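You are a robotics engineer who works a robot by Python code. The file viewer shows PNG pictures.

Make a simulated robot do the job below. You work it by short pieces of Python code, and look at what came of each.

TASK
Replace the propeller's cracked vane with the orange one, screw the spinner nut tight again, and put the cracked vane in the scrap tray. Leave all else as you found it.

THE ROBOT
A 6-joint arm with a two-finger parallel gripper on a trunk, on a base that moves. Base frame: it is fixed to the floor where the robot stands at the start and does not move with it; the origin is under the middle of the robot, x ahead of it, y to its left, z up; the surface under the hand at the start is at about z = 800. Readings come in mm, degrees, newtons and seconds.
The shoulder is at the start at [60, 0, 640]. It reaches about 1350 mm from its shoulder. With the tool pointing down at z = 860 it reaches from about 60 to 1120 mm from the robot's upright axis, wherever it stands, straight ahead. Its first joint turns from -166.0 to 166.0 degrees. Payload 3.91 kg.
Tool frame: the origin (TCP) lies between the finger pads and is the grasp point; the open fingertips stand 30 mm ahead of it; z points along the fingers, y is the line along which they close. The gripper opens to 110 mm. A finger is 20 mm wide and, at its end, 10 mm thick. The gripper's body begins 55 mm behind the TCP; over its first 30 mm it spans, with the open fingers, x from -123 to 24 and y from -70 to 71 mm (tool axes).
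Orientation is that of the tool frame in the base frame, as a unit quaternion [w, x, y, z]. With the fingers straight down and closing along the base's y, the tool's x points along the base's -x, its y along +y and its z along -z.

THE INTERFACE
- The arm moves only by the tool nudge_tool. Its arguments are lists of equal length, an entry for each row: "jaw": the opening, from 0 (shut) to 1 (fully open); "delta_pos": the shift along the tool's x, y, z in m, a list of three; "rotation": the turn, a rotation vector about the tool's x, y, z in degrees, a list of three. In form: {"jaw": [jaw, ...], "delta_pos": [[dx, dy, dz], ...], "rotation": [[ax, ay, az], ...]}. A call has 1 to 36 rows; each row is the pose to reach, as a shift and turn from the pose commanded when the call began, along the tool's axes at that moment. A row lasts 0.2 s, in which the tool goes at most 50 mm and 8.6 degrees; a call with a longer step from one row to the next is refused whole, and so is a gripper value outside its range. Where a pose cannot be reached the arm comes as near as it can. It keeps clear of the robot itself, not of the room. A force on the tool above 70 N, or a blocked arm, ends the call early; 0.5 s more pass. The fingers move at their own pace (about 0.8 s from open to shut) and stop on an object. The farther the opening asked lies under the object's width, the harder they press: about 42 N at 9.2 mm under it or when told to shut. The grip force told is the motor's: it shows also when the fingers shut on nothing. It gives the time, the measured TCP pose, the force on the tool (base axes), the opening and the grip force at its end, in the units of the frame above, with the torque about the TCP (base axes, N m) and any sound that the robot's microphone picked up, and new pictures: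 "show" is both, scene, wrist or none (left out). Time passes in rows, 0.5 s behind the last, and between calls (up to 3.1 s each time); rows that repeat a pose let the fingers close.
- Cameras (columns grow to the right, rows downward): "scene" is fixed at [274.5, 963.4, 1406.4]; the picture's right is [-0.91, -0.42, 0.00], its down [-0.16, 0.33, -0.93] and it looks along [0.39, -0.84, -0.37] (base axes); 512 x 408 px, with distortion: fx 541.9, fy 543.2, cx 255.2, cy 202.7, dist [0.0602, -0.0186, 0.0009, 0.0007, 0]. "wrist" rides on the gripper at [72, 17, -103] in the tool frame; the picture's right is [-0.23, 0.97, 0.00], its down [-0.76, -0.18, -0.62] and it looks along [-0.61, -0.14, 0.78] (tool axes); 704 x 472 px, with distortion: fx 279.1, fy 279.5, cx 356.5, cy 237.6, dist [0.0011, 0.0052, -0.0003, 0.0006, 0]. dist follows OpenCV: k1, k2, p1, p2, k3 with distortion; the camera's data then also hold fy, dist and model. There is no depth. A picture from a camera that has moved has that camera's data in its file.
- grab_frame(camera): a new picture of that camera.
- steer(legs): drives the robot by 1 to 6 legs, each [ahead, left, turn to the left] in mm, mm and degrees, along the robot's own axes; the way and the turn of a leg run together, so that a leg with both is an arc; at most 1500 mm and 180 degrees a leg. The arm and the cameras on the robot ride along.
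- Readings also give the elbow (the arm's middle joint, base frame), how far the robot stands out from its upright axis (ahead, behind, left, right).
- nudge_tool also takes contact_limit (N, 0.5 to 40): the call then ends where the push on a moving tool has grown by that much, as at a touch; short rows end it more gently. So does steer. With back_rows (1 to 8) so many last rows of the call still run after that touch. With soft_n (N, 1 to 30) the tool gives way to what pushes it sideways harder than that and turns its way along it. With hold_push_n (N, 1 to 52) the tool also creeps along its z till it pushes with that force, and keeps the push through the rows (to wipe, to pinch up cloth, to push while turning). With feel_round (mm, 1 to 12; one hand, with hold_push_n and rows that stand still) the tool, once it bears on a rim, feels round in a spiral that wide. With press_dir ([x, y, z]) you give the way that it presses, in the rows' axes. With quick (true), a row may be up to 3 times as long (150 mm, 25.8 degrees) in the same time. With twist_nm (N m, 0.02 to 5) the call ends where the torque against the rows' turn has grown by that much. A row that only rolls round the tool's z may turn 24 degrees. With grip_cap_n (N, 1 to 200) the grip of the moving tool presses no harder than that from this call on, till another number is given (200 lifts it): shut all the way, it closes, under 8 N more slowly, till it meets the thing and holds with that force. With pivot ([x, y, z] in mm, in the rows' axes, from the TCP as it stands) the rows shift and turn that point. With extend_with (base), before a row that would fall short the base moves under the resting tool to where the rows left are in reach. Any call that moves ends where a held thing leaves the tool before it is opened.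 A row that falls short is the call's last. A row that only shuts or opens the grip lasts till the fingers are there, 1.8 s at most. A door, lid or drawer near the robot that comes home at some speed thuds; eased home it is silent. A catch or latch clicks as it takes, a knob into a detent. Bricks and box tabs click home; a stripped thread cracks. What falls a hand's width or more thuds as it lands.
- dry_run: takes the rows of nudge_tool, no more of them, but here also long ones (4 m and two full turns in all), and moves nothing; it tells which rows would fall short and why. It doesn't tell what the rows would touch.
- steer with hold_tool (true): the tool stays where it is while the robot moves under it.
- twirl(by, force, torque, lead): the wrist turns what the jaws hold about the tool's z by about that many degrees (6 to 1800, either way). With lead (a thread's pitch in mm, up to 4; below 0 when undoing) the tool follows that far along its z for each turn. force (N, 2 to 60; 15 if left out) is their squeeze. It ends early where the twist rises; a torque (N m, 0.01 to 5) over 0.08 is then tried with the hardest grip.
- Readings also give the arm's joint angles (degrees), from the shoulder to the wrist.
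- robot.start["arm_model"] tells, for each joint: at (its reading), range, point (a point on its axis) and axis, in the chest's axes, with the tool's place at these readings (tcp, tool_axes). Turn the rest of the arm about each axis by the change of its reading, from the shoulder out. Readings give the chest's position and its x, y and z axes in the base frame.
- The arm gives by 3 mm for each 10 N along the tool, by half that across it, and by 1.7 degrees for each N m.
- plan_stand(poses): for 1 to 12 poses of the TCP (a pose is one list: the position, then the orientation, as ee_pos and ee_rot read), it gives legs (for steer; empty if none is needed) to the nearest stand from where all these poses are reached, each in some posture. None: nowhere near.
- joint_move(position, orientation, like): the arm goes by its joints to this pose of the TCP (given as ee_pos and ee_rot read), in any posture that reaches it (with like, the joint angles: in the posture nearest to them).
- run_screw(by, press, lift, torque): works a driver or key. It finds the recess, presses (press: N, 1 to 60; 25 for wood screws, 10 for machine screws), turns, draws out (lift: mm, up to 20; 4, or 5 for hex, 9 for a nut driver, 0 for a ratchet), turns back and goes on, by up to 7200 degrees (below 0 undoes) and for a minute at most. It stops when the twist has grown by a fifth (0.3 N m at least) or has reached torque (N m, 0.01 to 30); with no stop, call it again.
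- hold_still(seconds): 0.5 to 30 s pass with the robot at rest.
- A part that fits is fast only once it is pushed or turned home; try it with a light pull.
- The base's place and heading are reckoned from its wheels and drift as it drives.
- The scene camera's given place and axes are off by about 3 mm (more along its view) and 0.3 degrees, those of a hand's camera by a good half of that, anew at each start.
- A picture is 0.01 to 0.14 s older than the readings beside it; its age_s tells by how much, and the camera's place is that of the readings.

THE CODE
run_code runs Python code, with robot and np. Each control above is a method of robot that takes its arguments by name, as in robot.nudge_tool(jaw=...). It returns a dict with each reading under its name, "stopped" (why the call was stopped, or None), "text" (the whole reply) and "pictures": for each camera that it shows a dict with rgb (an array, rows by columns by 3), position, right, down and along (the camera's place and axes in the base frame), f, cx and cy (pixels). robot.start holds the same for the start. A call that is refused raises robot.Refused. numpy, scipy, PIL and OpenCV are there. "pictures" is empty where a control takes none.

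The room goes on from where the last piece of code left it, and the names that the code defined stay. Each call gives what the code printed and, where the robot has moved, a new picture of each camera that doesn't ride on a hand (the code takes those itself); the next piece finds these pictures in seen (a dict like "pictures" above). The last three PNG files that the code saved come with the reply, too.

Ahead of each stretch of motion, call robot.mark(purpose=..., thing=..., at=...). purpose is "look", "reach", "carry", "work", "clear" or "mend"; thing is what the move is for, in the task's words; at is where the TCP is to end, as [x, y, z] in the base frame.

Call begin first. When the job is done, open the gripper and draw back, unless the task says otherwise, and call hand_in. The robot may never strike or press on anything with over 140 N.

Request:
begin()

```text
The code runs in /workdir/runs/start0.
t: 0.0
ee_pos: [552.5, -299.2, 1048.2]
ee_rot: [-0.002, 0.0, 1.0, 0.001]
force: [-0.3, -0.5, 0.1]
ft_torque: [-0.05, -0.02, 0.04]
gripper_width: 110.0
finger_force: 0.1
joint angles: [31.4, -2.1, 0.0, 94.7, 0.0, 87.3, -31.4]
elbow: [81.7, -16.0, 1235.5]
robot x, y, heading: [0.6, 1.4, -0.1]
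stands out: [678.0, 305.0, 305.0, 370.0]
chest position: [61.9, -0.1, 639.7]
chest axes: [[1.0, 0.0, -0.0026], [0.0, 1.0, 0.001], [0.0026, -0.001, 1.0]]
at 0 s; pictures: scene
```

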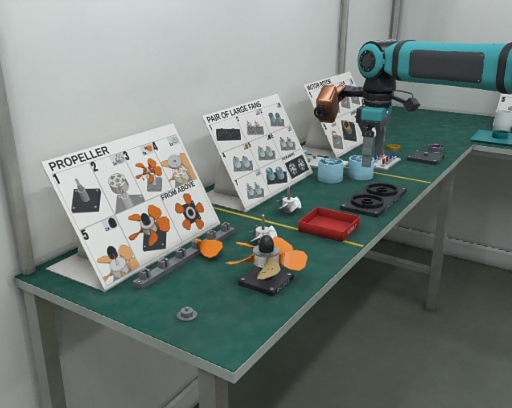

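```python
import json
from PIL import Image
print({k:v for k,v in robot.start.items() if k not in('pictures',)})
s=robot.grab_frame(camera='scene'); w=robot.grab_frame(camera='wrist')
print(s['text']); print(w['text'])
for r in (s,w):
    for k,p in r['pictures'].items():
        print(k,{a:b for a,b in p.items() if a!='rgb'})
Image.fromarray(s['pictures']['scene']['rgb']).resize((1536,1224),Image.LANCZOS).save('s.png')
Image.fromarray(w['pictures']['wrist']['rgb']).resize((1408,944),Image.LANCZOS).save('w.png')
```

```text
{'stopped': None, 'text': 't: 0.0\nee_pos: [552.5, -299.2, 1048.2]\nee_rot: [-0.002, 0.0, 1.0, 0.001]\nforce: [-0.3, -0.5, 0.1]\nft_torque: [-0.05, -0.02, 0.04]\ngripper_width: 110.0\nfinger_force: 0.1\njoint angles: [31.4, -2.1, 0.0, 94.7, 0.0, 87.3, -31.4]\nelbow: [81.7, -16.0, 1235.5]\nrobot x, y, heading: [0.6, 1.4, -0.1]\nstands out: [678.0, 305.0, 305.0, 370.0]\nchest position: [61.9, -0.1, 639.7]\nchest axes: [[1.0, 0.0, -0.0026], [0.0, 1.0, 0.001], [0.0026, -0.001, 1.0]]', 't': 0.0, 'ee_pos': [552.5, -299.2, 1048.2], 'ee_rot': [-0.002, 0.0, 1.0, 0.001], 'force': [-0.3, -0.5, 0.1], 'ft_torque': [-0.05, -0.02, 0.04], 'gripper_width': 110.0, 'finger_force': 0.1, 'joint angles': [31.4, -2.1, 0.0, 94.7, 0.0, 87.3, -31.4], 'elbow': [81.7, -16.0, 1235.5], 'robot x, y, heading': [0.6, 1.4, -0.1], 'stands out': [678.0, 305.0, 305.0, 370.0], 'chest position': [61.9, -0.1, 639.7], 'chest axes': [[1.0, 0.0, -0.0026], [0.0, 1.0, 0.001], [0.0026, -0.001, 1.0]], 'arm_model': {'at': [31.35, -2.05, 0.0, 94.65, 0.04, 87.33, -31.36], 'range': [[-164.0, 164.0], [-84.0, 118.0], [0.0, 0.0], [2.0, 147.0], [-164.0, 164.0], [-115.0, 115.0], [-172.0, 172.0]], 'point': [[-1.3, 0.5, -149.3], [-1.7, 0.6, 0.7], [-7.6, 4.1, 178.4], [18.1, -11.8, 594.8], [169.2, -103.8, 633.5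], [486.7, -297.2, 617.7], [487.0, -297.3, 547.7]], 'axis': [[0.0026, -0.001, -1.0], [0.5203, 0.854, 0.0005], [0.0, 0.0, 0.0], [0.5203, 0.854, 0.0005], [0.8532, -0.5198, -0.0426], [0.5203, 0.854, 0.0012], [0.0041, -0.001, -1.0]], 'slides': [False, False, False, False, False, False, False], 'tcp': [487.5, -297.5, 412.7], 'tool_axes': [[-1.0, 0.0, -0.0041], [0.0, 1.0, -0.001], [0.0041, -0.001, -1.0]]}}
taken
taken
scene {'position': array([ 274.5,  963.4, 1406.4]), 'right': array([-0.9059, -0.4234,  0.    ]), 'down': array([-0.1563,  0.3345, -0.9293]), 'along': array([ 0.3935, -0.8419, -0.3692]), 'f': 541.9, 'cx': 255.2, 'cy': 202.7, 'fy': 543.2, 'dist': array([ 0.0602, -0.0186,  0.0009,  0.0007,  0.    ]), 'model': 'radial', 'age_s': 0.084}
wrist {'position': array([ 479.8, -281.4, 1151.5]), 'right': array([0.2293, 0.9734, 0.0014]), 'down': array([ 0.761 , -0.1801,  0.6233]), 'along': array([ 0.6068, -0.1418, -0.7821]), 'f': 279.1, 'cx': 356.5, 'cy': 237.6, 'fy': 279.5, 'dist': array([ 0.0011,  0.0052, -0.0003,  0.0006,  0.    ]), 'model': 'radial', 'age_s': 0.026}
at 0 s; pictures: s.png, w.png
```

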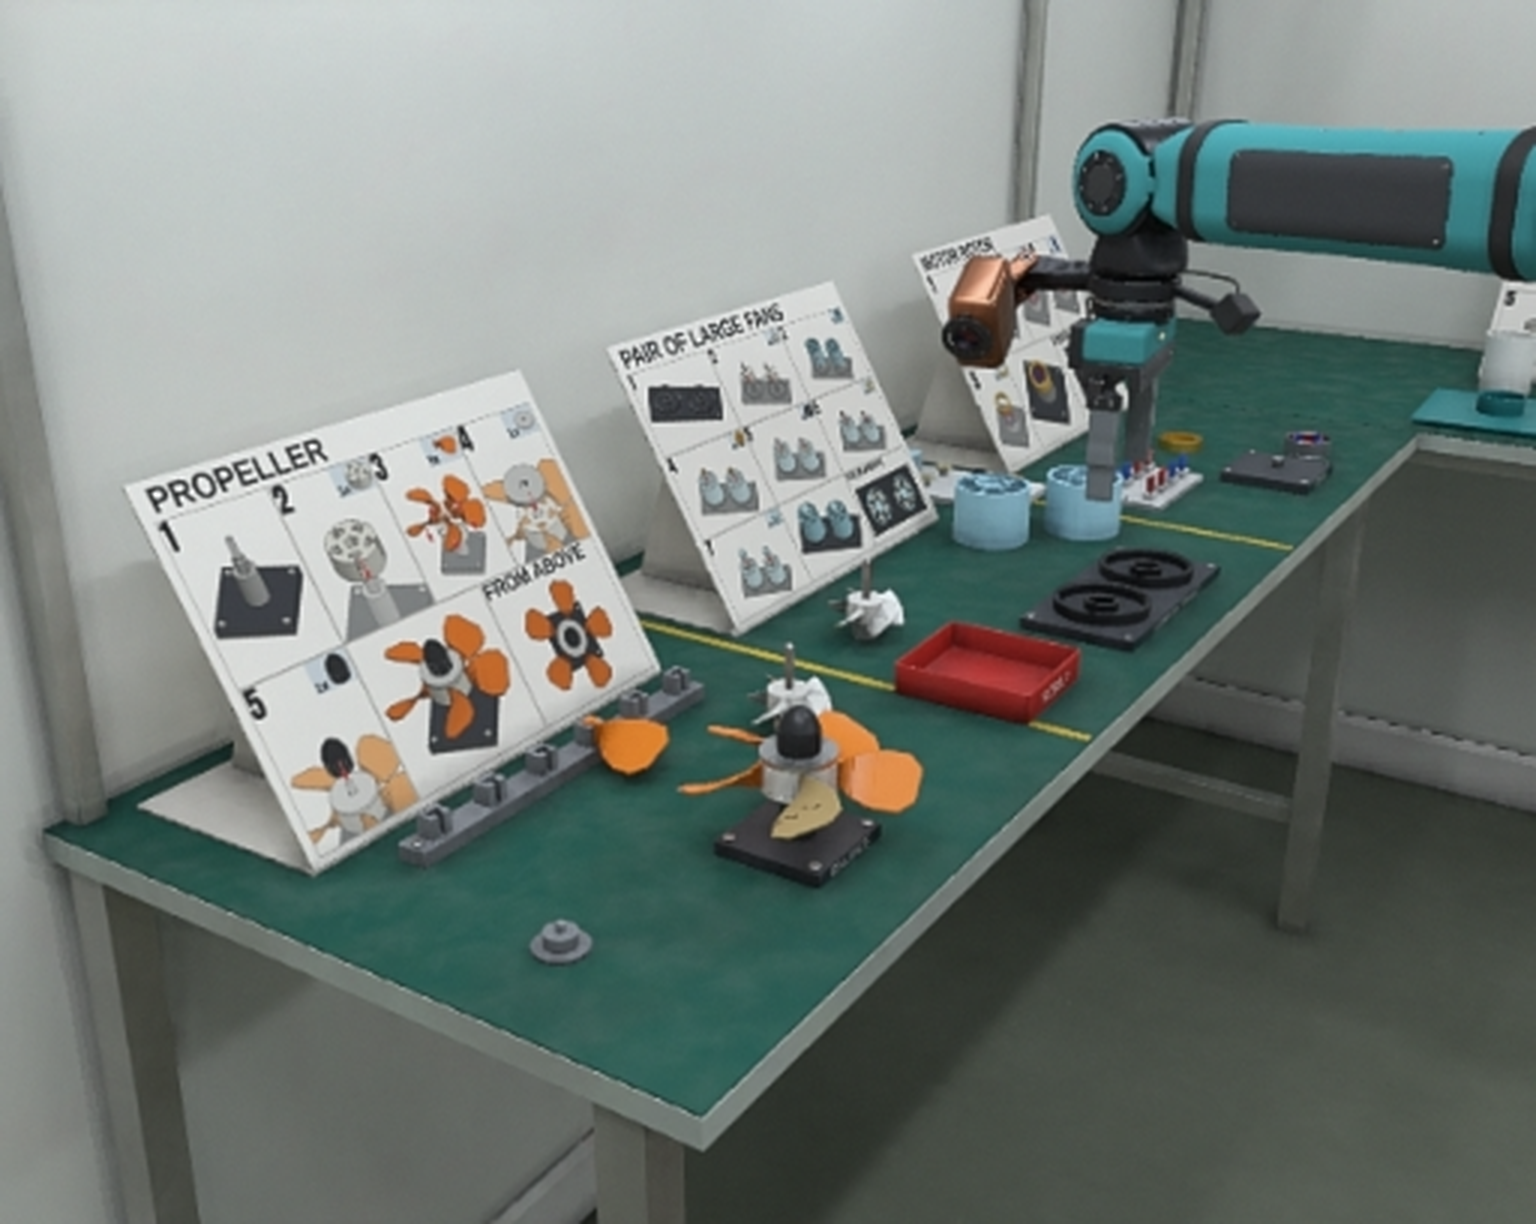

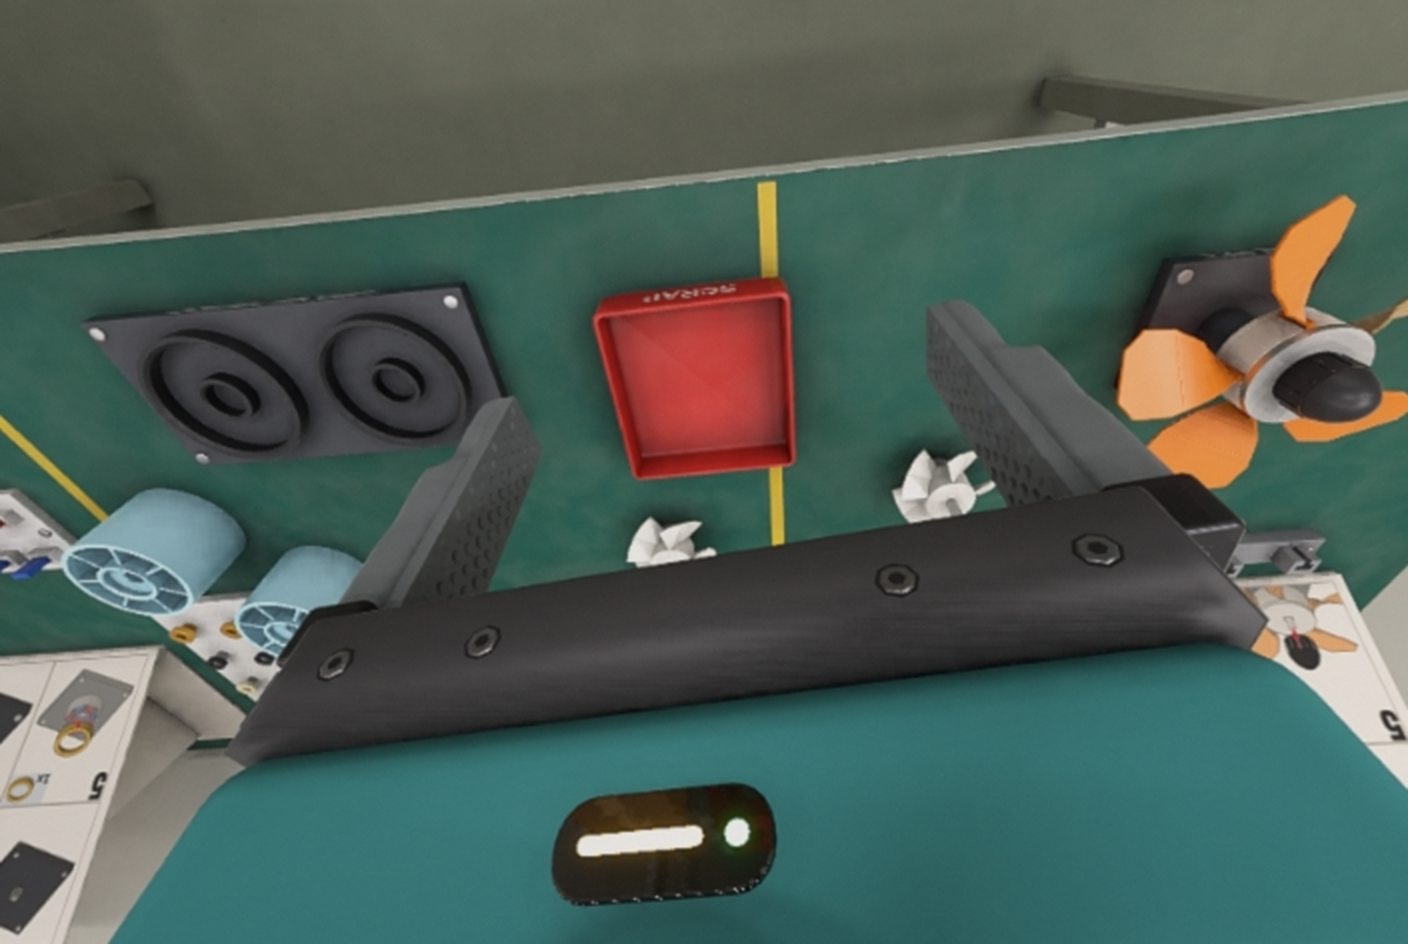

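```python
import cv2
from scipy.spatial.transform import Rotation as Rot
def grab(cam,n=4):
    ps=[robot.grab_frame(camera=cam)['pictures'][cam] for _ in range(n)]
    p=dict(ps[-1]); p['rgb']=np.mean([q['rgb'].astype(float) for q in ps],0).round().astype(np.uint8)
    return p
def crop(p,box,sc,name,grid=None):
    x0,y0,x1,y1=box
    im=cv2.resize(p['rgb'][y0:y1,x0:x1],None,fx=sc,fy=sc,interpolation=cv2.INTER_CUBIC)
    if grid:
        for x in range((x0//grid+1)*grid,x1,grid):
            X=int((x-x0+.5)*sc); cv2.line(im,(X,0),(X,8),(255,255,0),1); cv2.putText(im,str(x),(X-12,20),0,.4,(255,255,0),1)
        for y in range((y0//grid+1)*grid,y1,grid):
            Y=int((y-y0+.5)*sc); cv2.line(im,(0,Y),(8,Y),(255,255,0),1); cv2.putText(im,str(y),(10,Y+4),0,.4,(255,255,0),1)
    if name: Image.fromarray(im).save(name)
    return im
def KD(p): return np.array([[p['f'],0,p['cx']],[0,p.get('fy',p['f']),p['cy']],[0,0,1.]]),np.array(p['dist'],float)
def ray(p,u,v):
    K,D=KD(p); x,y=cv2.undistortPoints(np.array([[[u,v]]],float),K,D)[0,0]
    d=x*p['right']+y*p['down']+p['along']; return d/np.linalg.norm(d)
def onz(p,u,v,z):
    d=ray(p,u,v); return p['position']+d*(z-p['position'][2])/d[2]
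def proj(p,X):
    X=np.atleast_2d(np.array(X,float)); R=np.array([p['right'],p['down'],p['along']])
    c=(X-p['position'])@R.T; K,D=KD(p)
    return cv2.projectPoints(c,np.zeros(3),np.zeros(3),K,D)[0][:,0]
def tri(obs):
    A=np.zeros((3,3));b=np.zeros(3)
    for p,u,v in obs:
        d=ray(p,u,v);M=np.eye(3)-np.outer(d,d);A+=M;b+=M@p['position']
    X=np.linalg.solve(A,b)
    return X,[np.round(proj(p,X)[0]-[u,v],1) for p,u,v in obs]
S0=grab('scene',8); W0=grab('wrist',4)
crop(S0,(35,115,230,300),7,'a.png',10)
crop(S0,(170,200,320,330),9,'b.png',10)
crop(W0,(530,80,704,300),6,'c.png',10)
np.set_printoptions(precision=2,suppress=True)
```

```text
at 0 s; pictures: a.png, b.png, c.png
```

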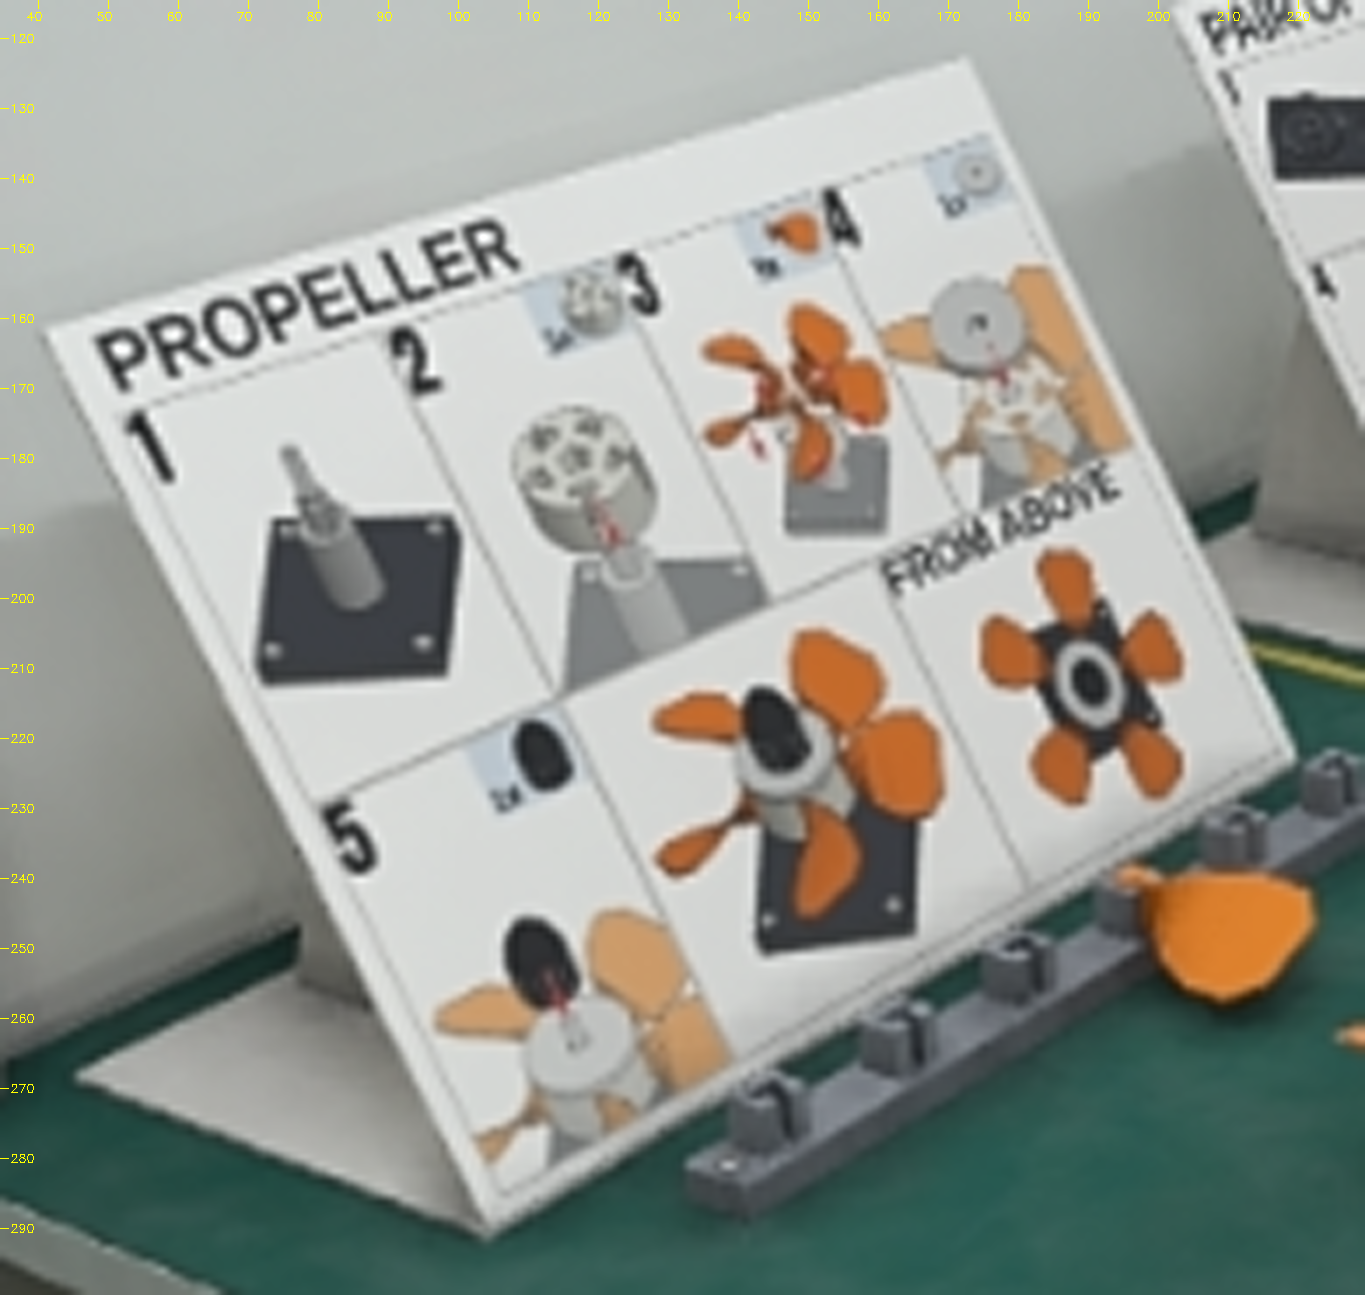

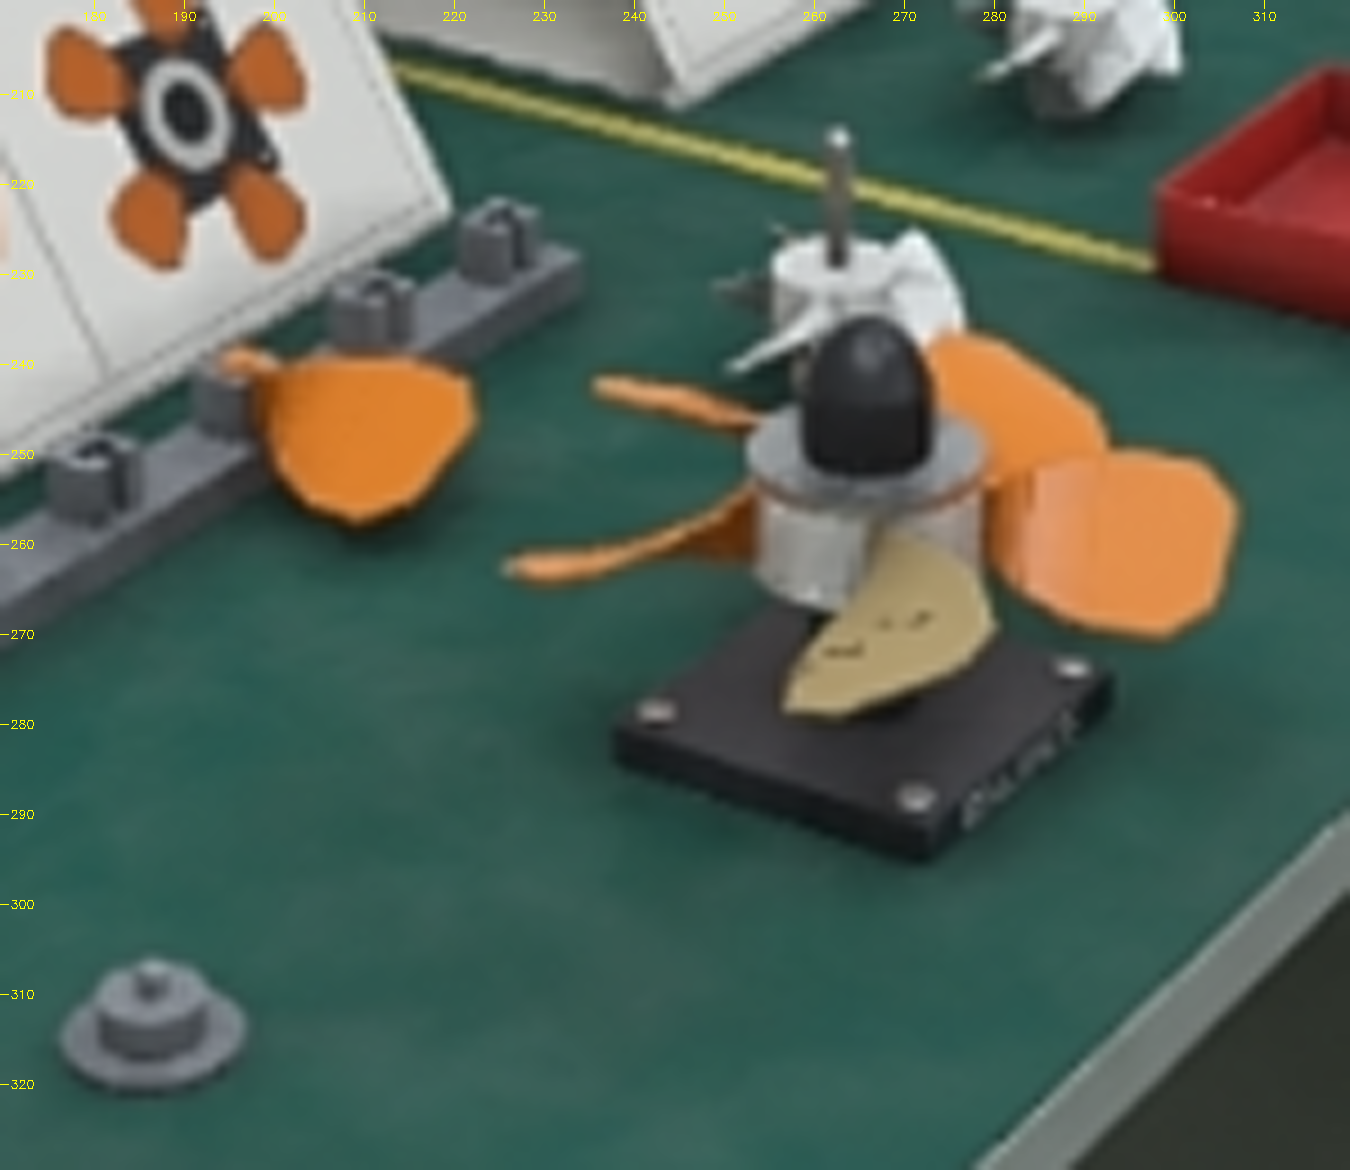

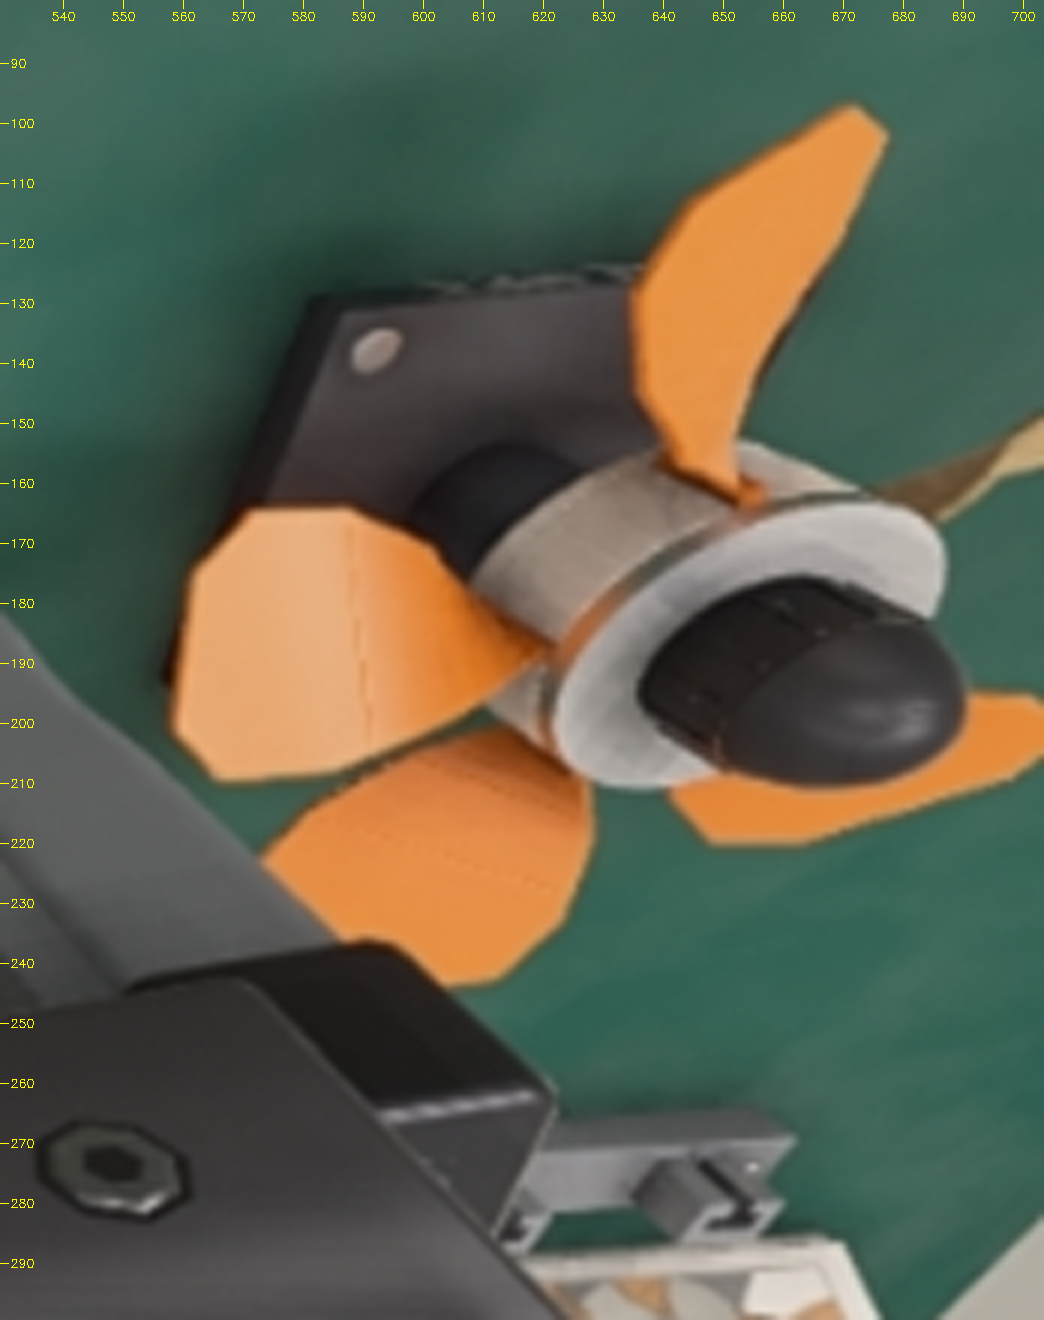

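```python
print('screw',tri([(S0,288.8,273.7),(W0,592.2,137.9)]))
print('washer c',tri([(S0,265.7,249.5),(W0,654,187)]))
print('nut tip',tri([(S0,266,235.5),(W0,684,201)]))
print('rack screw',tri([(S0,138.5,281),(W0,654.8,274)]))
for n,(u,v,z) in dict(stand=(186.5,314.5,803),standtop=(186.3,308.8,815),sc1=(242.5,278.7,812),sc2=(271.3,288,812),sc3=(288.8,273.7,812),corner=(234.5,373,800),spare=(196,239.5,835),vtip=(222,246,830)).items(): print(n,onz(S0,u,v,z))
print('tray',[onz(W0,u/2,v/2,830) for u,v in [(596,318),(786,294),(794,462),(636,478)]])
print('tray', tri([(S0,359.5,216),(W0,298,159)]))
crop(S0,(165,295,210,330),20,'a.png',5)
crop(S0,(125,215,240,295),11,'b.png',10)
```

```text
screw (array([657.8 , -32.63, 814.03]), [array([-0.1, -0.1]), array([-0. , -0.3])])
washer c (array([698.99,  -0.17, 878.72]), [array([0.3, 0.3]), array([0.2, 0.9])])
nut tip (array([697.65,   0.65, 911.97]), [array([0.6, 0.6]), array([0.5, 1.7])])
rack screw (array([938.71, 136.6 , 814.27]), [array([0.3, 0.5]), array([0.3, 0.7])])
stand [787.56 187.42 803.  ]
standtop [788.33 185.92 815.  ]
sc1 [742.47  28.05 812.  ]
sc2 [669.53  37.44 812.  ]
sc3 [658.73 -35.78 812.  ]
corner [623.68 299.04 800.  ]
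spare [911.65 -58.91 835.  ]
vtip [842.19 -63.11 830.  ]
tray [array([ 595.55, -380.52,  830.  ]), array([ 607.33, -267.12,  830.  ]), array([ 730.87, -279.92,  830.  ]), array([ 718.7, -395.7,  830. ])]
tray (array([ 593.07, -380.02,  831.56]), [array([-0.6, -0.3]), array([-0.6, -1.6])])
at 0 s; pictures: a.png, b.png
```

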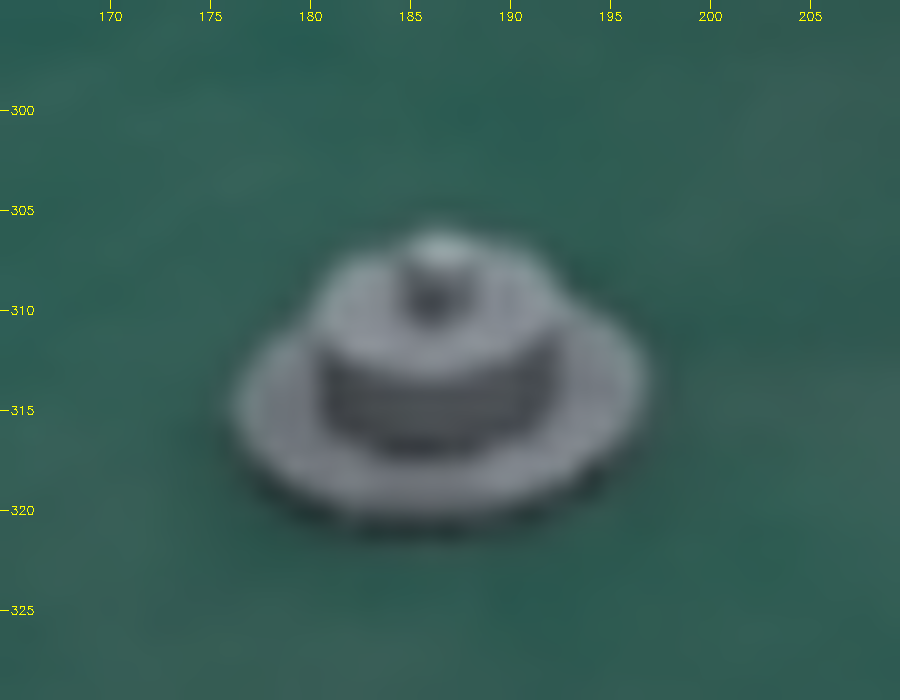

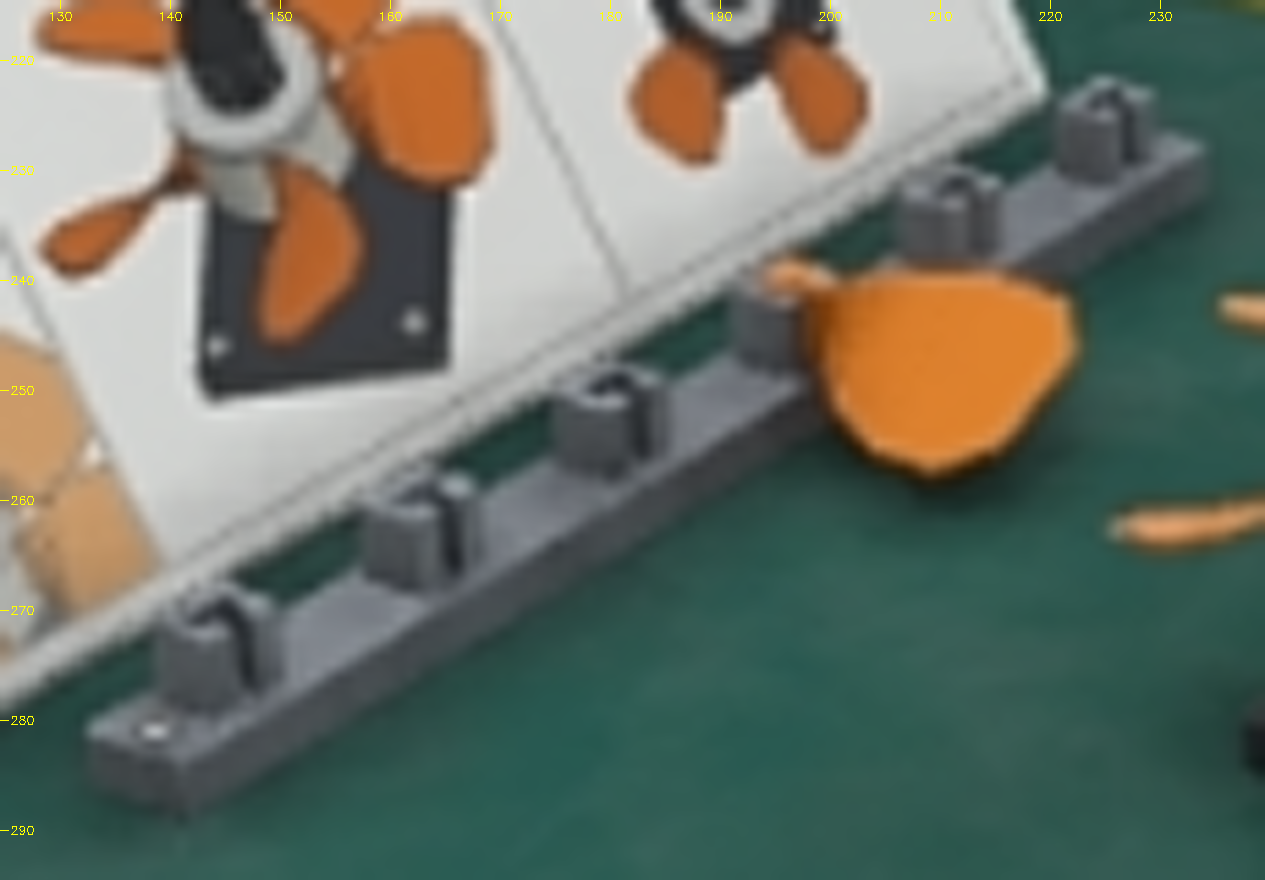

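```python
from scipy.spatial.transform import Slerp
def q2R(q): return Rot.from_quat([q[1],q[2],q[3],q[0]])
R0=Rot.from_matrix(np.array([[-1,0,0],[0,1,0],[0,0,-1.]]))
def Ry(psi): return Rot.from_euler('z',psi,degrees=True)*R0
ST=dict(p=np.array(robot.start['ee_pos']),R=q2R(robot.start['ee_rot']),jaw=1.0,last=robot.start)
def yaw_of(R):
    return (R*R0.inv()).as_euler('zyx',degrees=True)
def rep(r):
    R=q2R(r['ee_rot'])
    print('t',r['t'],'pos',r['ee_pos'],'ypr',yaw_of(R),'F',r['force'],'T',r['ft_torque'],'w',r['gripper_width'],'ff',r['finger_force'],'stop',r['stopped'],'J',r['joint angles'])
    known=('t:','ee_pos','ee_rot','force:','ft_torque','gripper_width','finger_force','joint angles','elbow','robot x','stands out','chest')
    for l in r['text'].split('\n'):
        if not l.startswith(known): print('   >',l)
def sync(r):
    ST['p']=np.array(r['ee_pos']);ST['R']=q2R(r['ee_rot']);ST['last']=r
def send(P,Rs,J,dry=False,**kw):
    p0,Rc=ST['p'],ST['R']
    dp=[(Rc.inv().apply(np.array(p)-p0)/1000).tolist() for p in P]
    ro=[np.degrees((Rc.inv()*R).as_rotvec()).tolist() for R in Rs]
    J=[float(np.clip(j,0,1)) for j in J]
    if dry: return robot.dry_run(jaw=J,delta_pos=dp,rotation=ro)
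    r=robot.nudge_tool(jaw=J,delta_pos=dp,rotation=ro,**kw)
    ST['last']=r; ST['jaw']=J[-1]
    if r['stopped'] or kw.get('hold_push_n') or kw.get('soft_n'): sync(r)
    else: ST['p']=np.array(P[-1],float);ST['R']=Rs[-1]
    rep(r); return r
def plan(wps,step=35,astep=7,blend=0,ease=True):
    # wps: list of (pos,R or None,jaw mm or None); smooth resampled path
    pts=[(ST['p'],ST['R'],ST['jaw'])]
    for p,R,j in wps:
        pts.append((np.array(p,float),R if R is not None else pts[-1][1],j/110 if j is not None else pts[-1][2]))
    P=[];Q=[];Jw=[];c=[]
    for a,b in zip(pts[:-1],pts[1:]):
        cost=max(np.linalg.norm(b[0]-a[0])/step,np.degrees((a[1].inv()*b[1]).magnitude())/astep,1e-3)
        c.append(cost)
    T=np.r_[0,np.cumsum(c)]
    tt=np.linspace(0,T[-1],600)
    PP=np.array([np.interp(tt,T,[q[0][i] for q in pts]) for i in range(3)]).T
    if blend>0:
        k=int(blend/T[-1]*600)
        if k>1:
            k=min(k,250)
            pad=np.r_[2*PP[0]-PP[k:0:-1],PP,2*PP[-1]-PP[-2:-k-2:-1]]
            ker=np.ones(2*k+1)/(2*k+1)
            PP=np.array([np.convolve(pad[:,i],ker,'valid') for i in range(3)]).T
    sl=Slerp(T,Rot.concatenate([q[1] for q in pts]))
    n=int(np.ceil(T[-1]))+(1 if ease else 0); n=max(n,1)
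    u=np.arange(1,n+1)/n
    if ease and n>2:
        v=np.ones(n);v[0]=.5;v[-1]=.5;u=np.cumsum(v)/v.sum()
    s=np.clip(u*T[-1],0,T[-1])
    P=[np.array([np.interp(x,tt,PP[:,i]) for i in range(3)]) for x in s]
    return P,[sl(x) for x in s],[np.interp(x,T,[q[2] for q in pts]) for x in s]
def go(wps,step=35,astep=7,blend=0,hold=0,dry=False,jaw_const=None,**kw):
    P,Rs,J=plan(wps,step,astep,blend)
    if jaw_const is not None: J=[jaw_const]*len(J)
    P+= [P[-1]]*hold;Rs+=[Rs[-1]]*hold;J+=[J[-1]]*hold
    return send(P,Rs,J,dry=dry,**kw)
robot.mark(purpose='reach',thing='spinner nut',at=[699,0,912])
go([((670,-95,1025),Ry(0),None)])
W1=grab('wrist',4)
crop(W1,(0,0,704,330),2,'a.png',50)
crop(W1,(380,90,640,290),5,'b.png',10)
```

```text
t 3.0 pos [670.5, -93.6, 1025.5] ypr [-0.11  0.   -0.  ] F [0.6, -0.4, 0.1] T [-0.02, 0.02, -0.04] w 110.0 ff 0.0 stop None J [8.8, 1.7, 0.0, 92.9, 0.0, 85.1, -8.8]
   > joints allow a turn about the tool's z of: [180.0, -160.0]
at 3 s; pictures: scene, a.png, b.png
```

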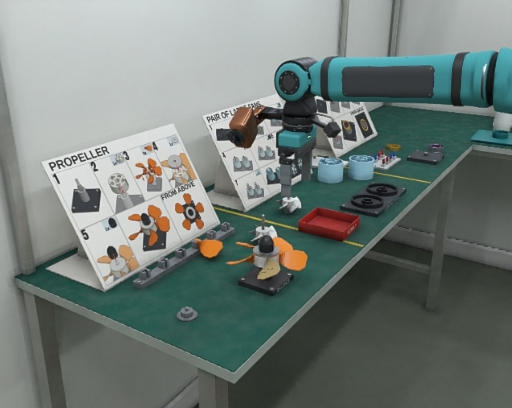

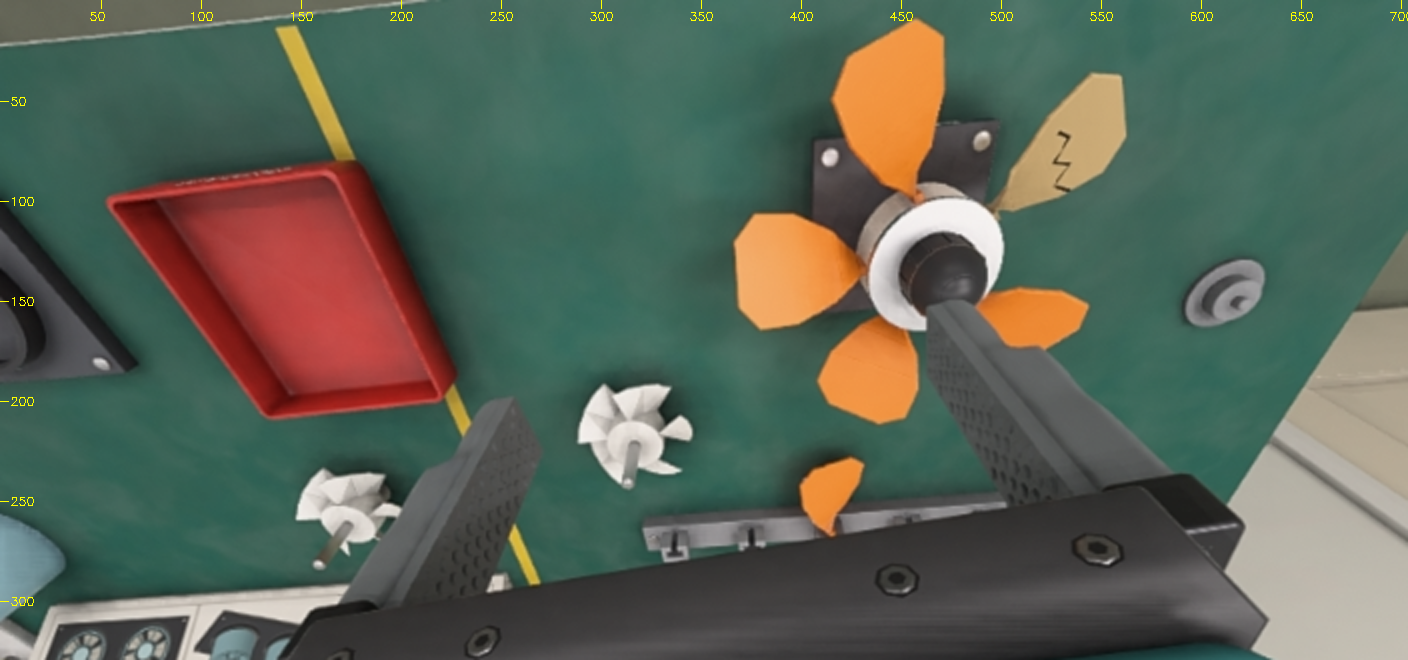

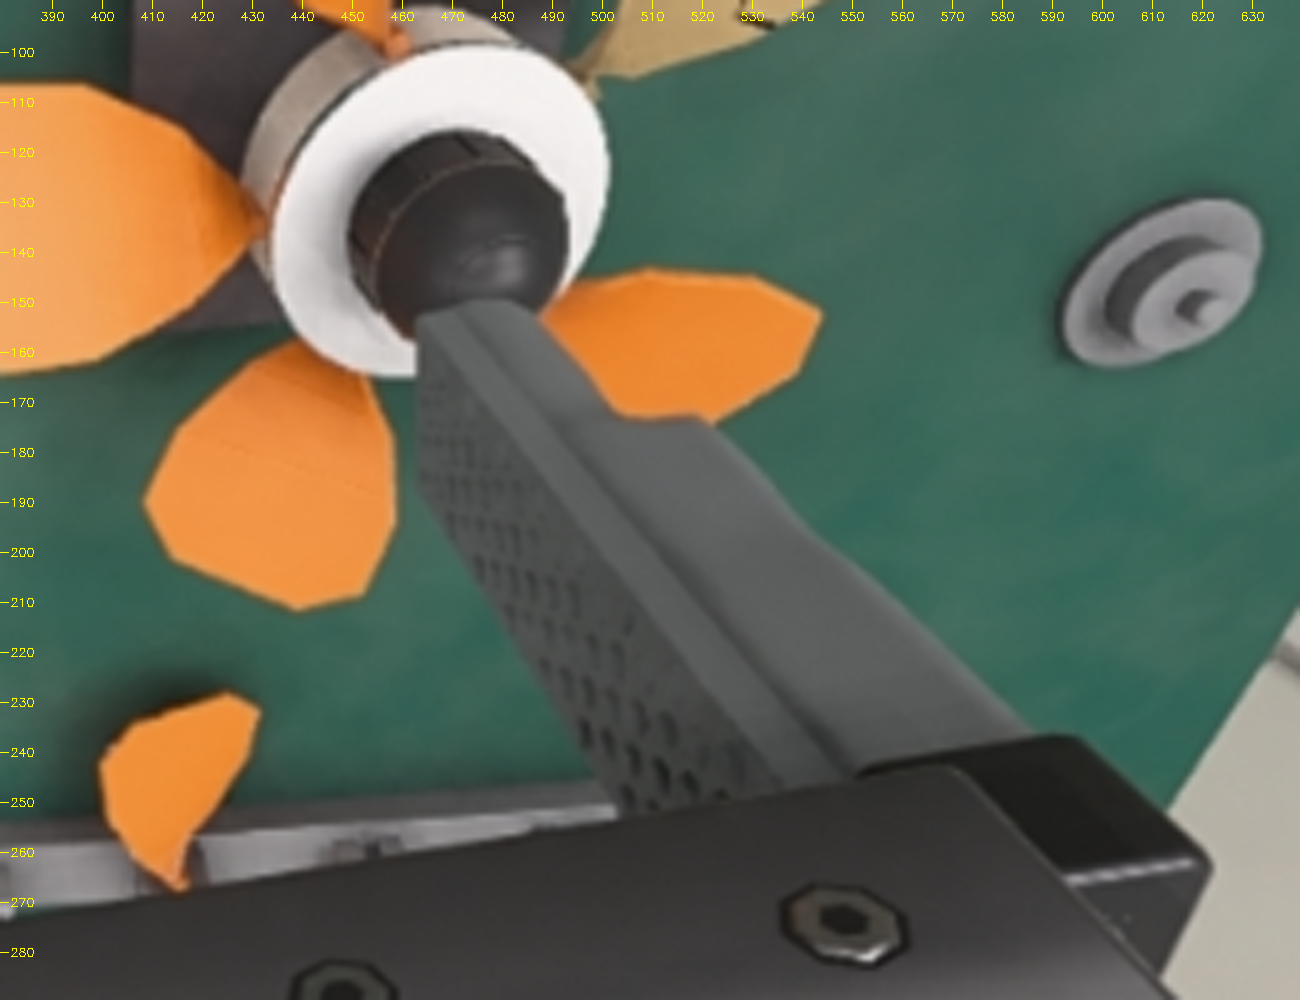

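```python
print('washer c',tri([(S0,265.7,249.5),(W0,654,187),(W1,467.5,131.3)]))
print('screw',tri([(S0,288.8,273.7),(W0,592.2,137.9),(W1,414.5,78)]))
print('pin',tri([(S0,186.5,307),(W1,620.5,152.5)]))
go([((699,-1,962),Ry(0),60)])
W2=grab('wrist',4)
crop(W2,(150,0,560,300),3.5,'a.png',20)
crop(W2,(0,0,704,330),2,'b.png',50)
```

```text
washer c (array([698.69,   0.15, 878.75]), [array([0.4, 0.4]), array([0.7, 0.6]), array([-0.4,  0.7])])
screw (array([658.17, -32.25, 814.05]), [array([-0.3, -0.1]), array([ 0.2, -0.1]), array([-0.5, -0.7])])
pin (array([786.35, 187.29, 820.11]), [array([0.2, 0.1]), array([0.1, 0.4])])
t 4.6 pos [698.3, -1.9, 962.2] ypr [ 0.11 -0.23 -0.11] F [-0.7, -1.4, 0.2] T [0.01, -0.06, -0.01] w 59.9 ff 0.0 stop None J [0.1, 4.0, 0.0, 96.8, -0.1, 78.7, -0.1]
   > joints allow a turn about the tool's z of: [170.0, -170.0]
at 5 s; pictures: scene, a.png, b.png
```

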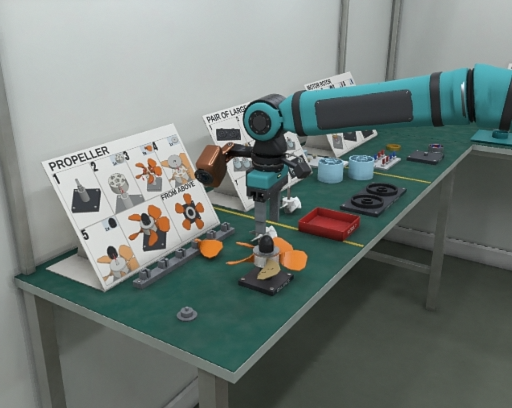

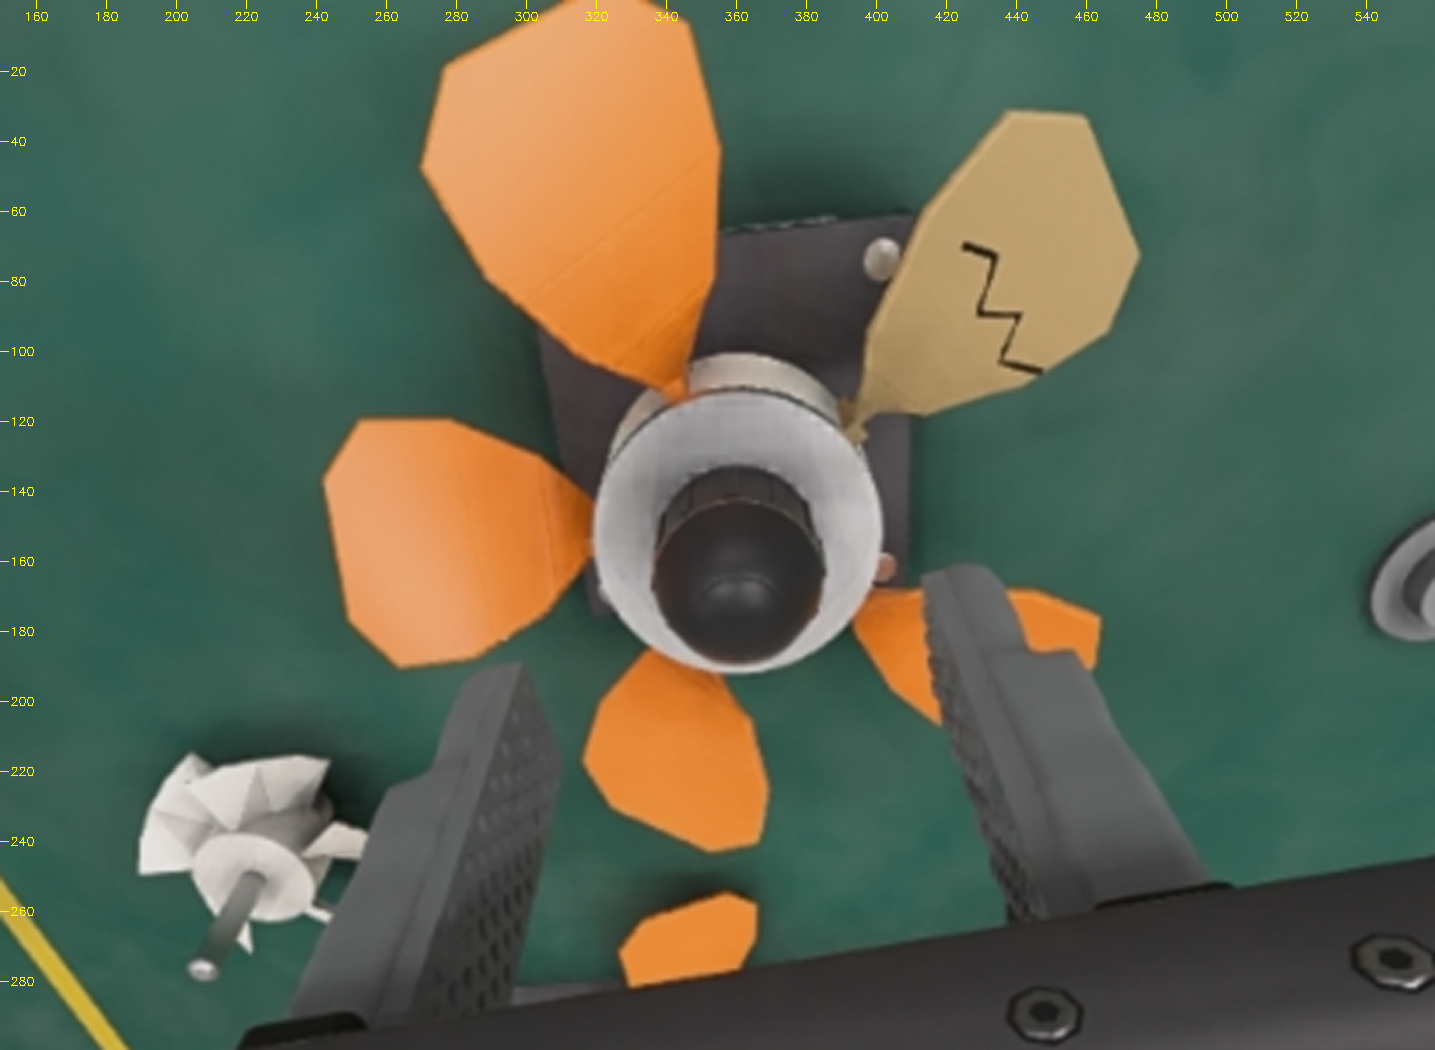

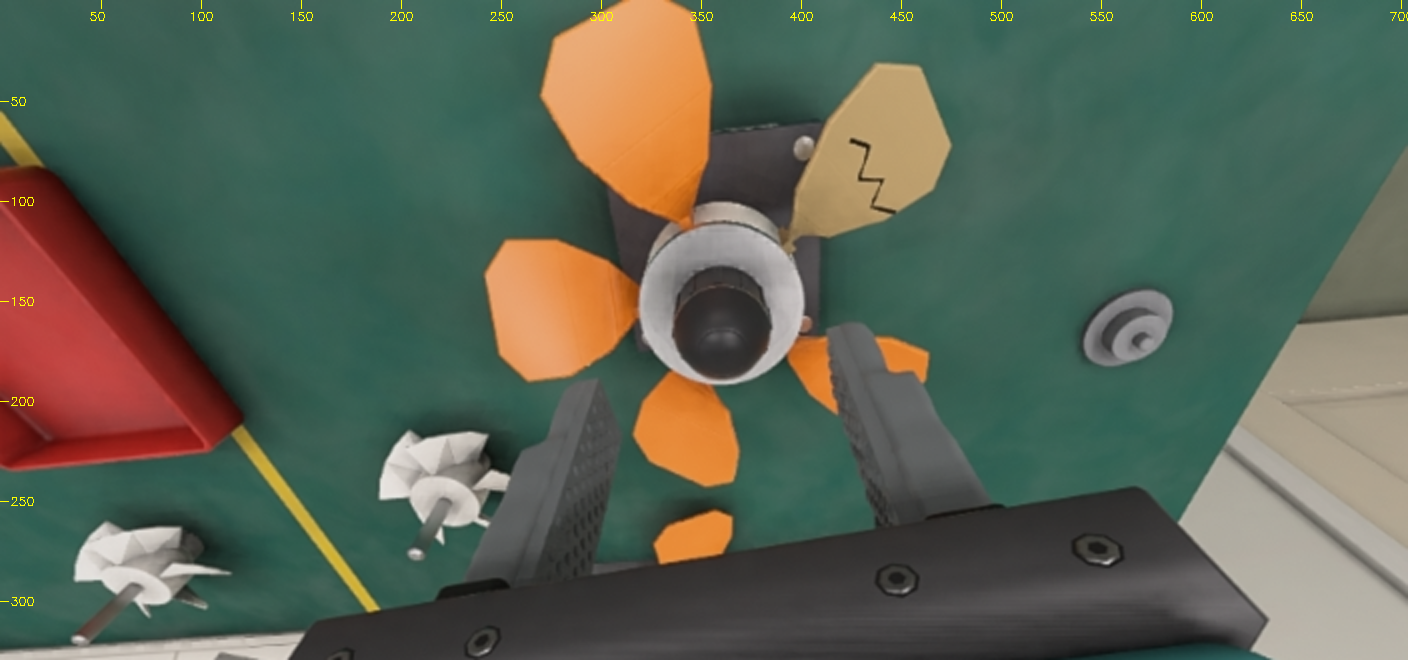

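```python
from scipy.optimize import least_squares
from scipy.ndimage import map_coordinates
W2['ee']=(np.array(ST['last']['ee_pos']),q2R(ST['last']['ee_rot']))
def tool2base(ee,x): return ee[0]+ee[1].apply(x)
for x in [(10,-30,30),(-10,-30,30),(10,30,30),(-10,30,30),(10,-40,30),(10,40,30)]:
    print(x,proj(W2,tool2base(W2['ee'],x)))
print('cam in tool',W2['ee'][1].inv().apply(W2['position']-W2['ee'][0]))
def circ(c,r,n=72,a0=0,a1=360):
    a=np.radians(np.linspace(a0,a1,n,endpoint=False)); return np.c_[c[0]+r*np.cos(a),c[1]+r*np.sin(a),np.full(n,c[2])]
def overlay(p,box,sc,name,sets,grid=10):
    im=crop(p,box,sc,None,grid)
    cols=[(0,255,255),(255,0,255),(0,255,0),(255,0,0),(0,0,255),(255,255,0)]
    for i,X in enumerate(sets):
        for u,v in proj(p,X):
            cv2.circle(im,(int(round((u-box[0]+.5)*sc-.5)),int(round((v-box[1]+.5)*sc-.5))),2,cols[i%6],-1)
    if name: Image.fromarray(im).save(name)
    return im
tips=[tool2base(W2['ee'],x) for x in [(10,-30,30),(-10,-30,30),(10,30,30),(-10,30,30),(10,-40,30),(10,40,30)]]
overlay(W2,(270,90,450,230),8,'a.png',[circ((698.7,0,878.8),28.5),circ((698.7,0,878.8),15),np.array(tips)])
overlay(W1,(410,80,520,175),10,'b.png',[circ((698.7,0,878.8),28.5),circ((698.7,0,878.8),15)])
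overlay(S0,(240,225,295,275),20,'c.png',[circ((698.7,0,878.8),28.5),circ((698.7,0,878.8),15)],5)
```

```text
(10, -30, 30) [[296.13 185.51]]
(-10, -30, 30) [[308.53 215.74]]
(10, 30, 30) [[408.06 161.07]]
(-10, 30, 30) [[412.28 194.93]]
(10, -40, 30) [[278.71 189.31]]
(10, 40, 30) [[428.07 156.69]]
cam in tool [  72.15   17.74 -104.43]
at 5 s; pictures: a.png, b.png, c.png
```

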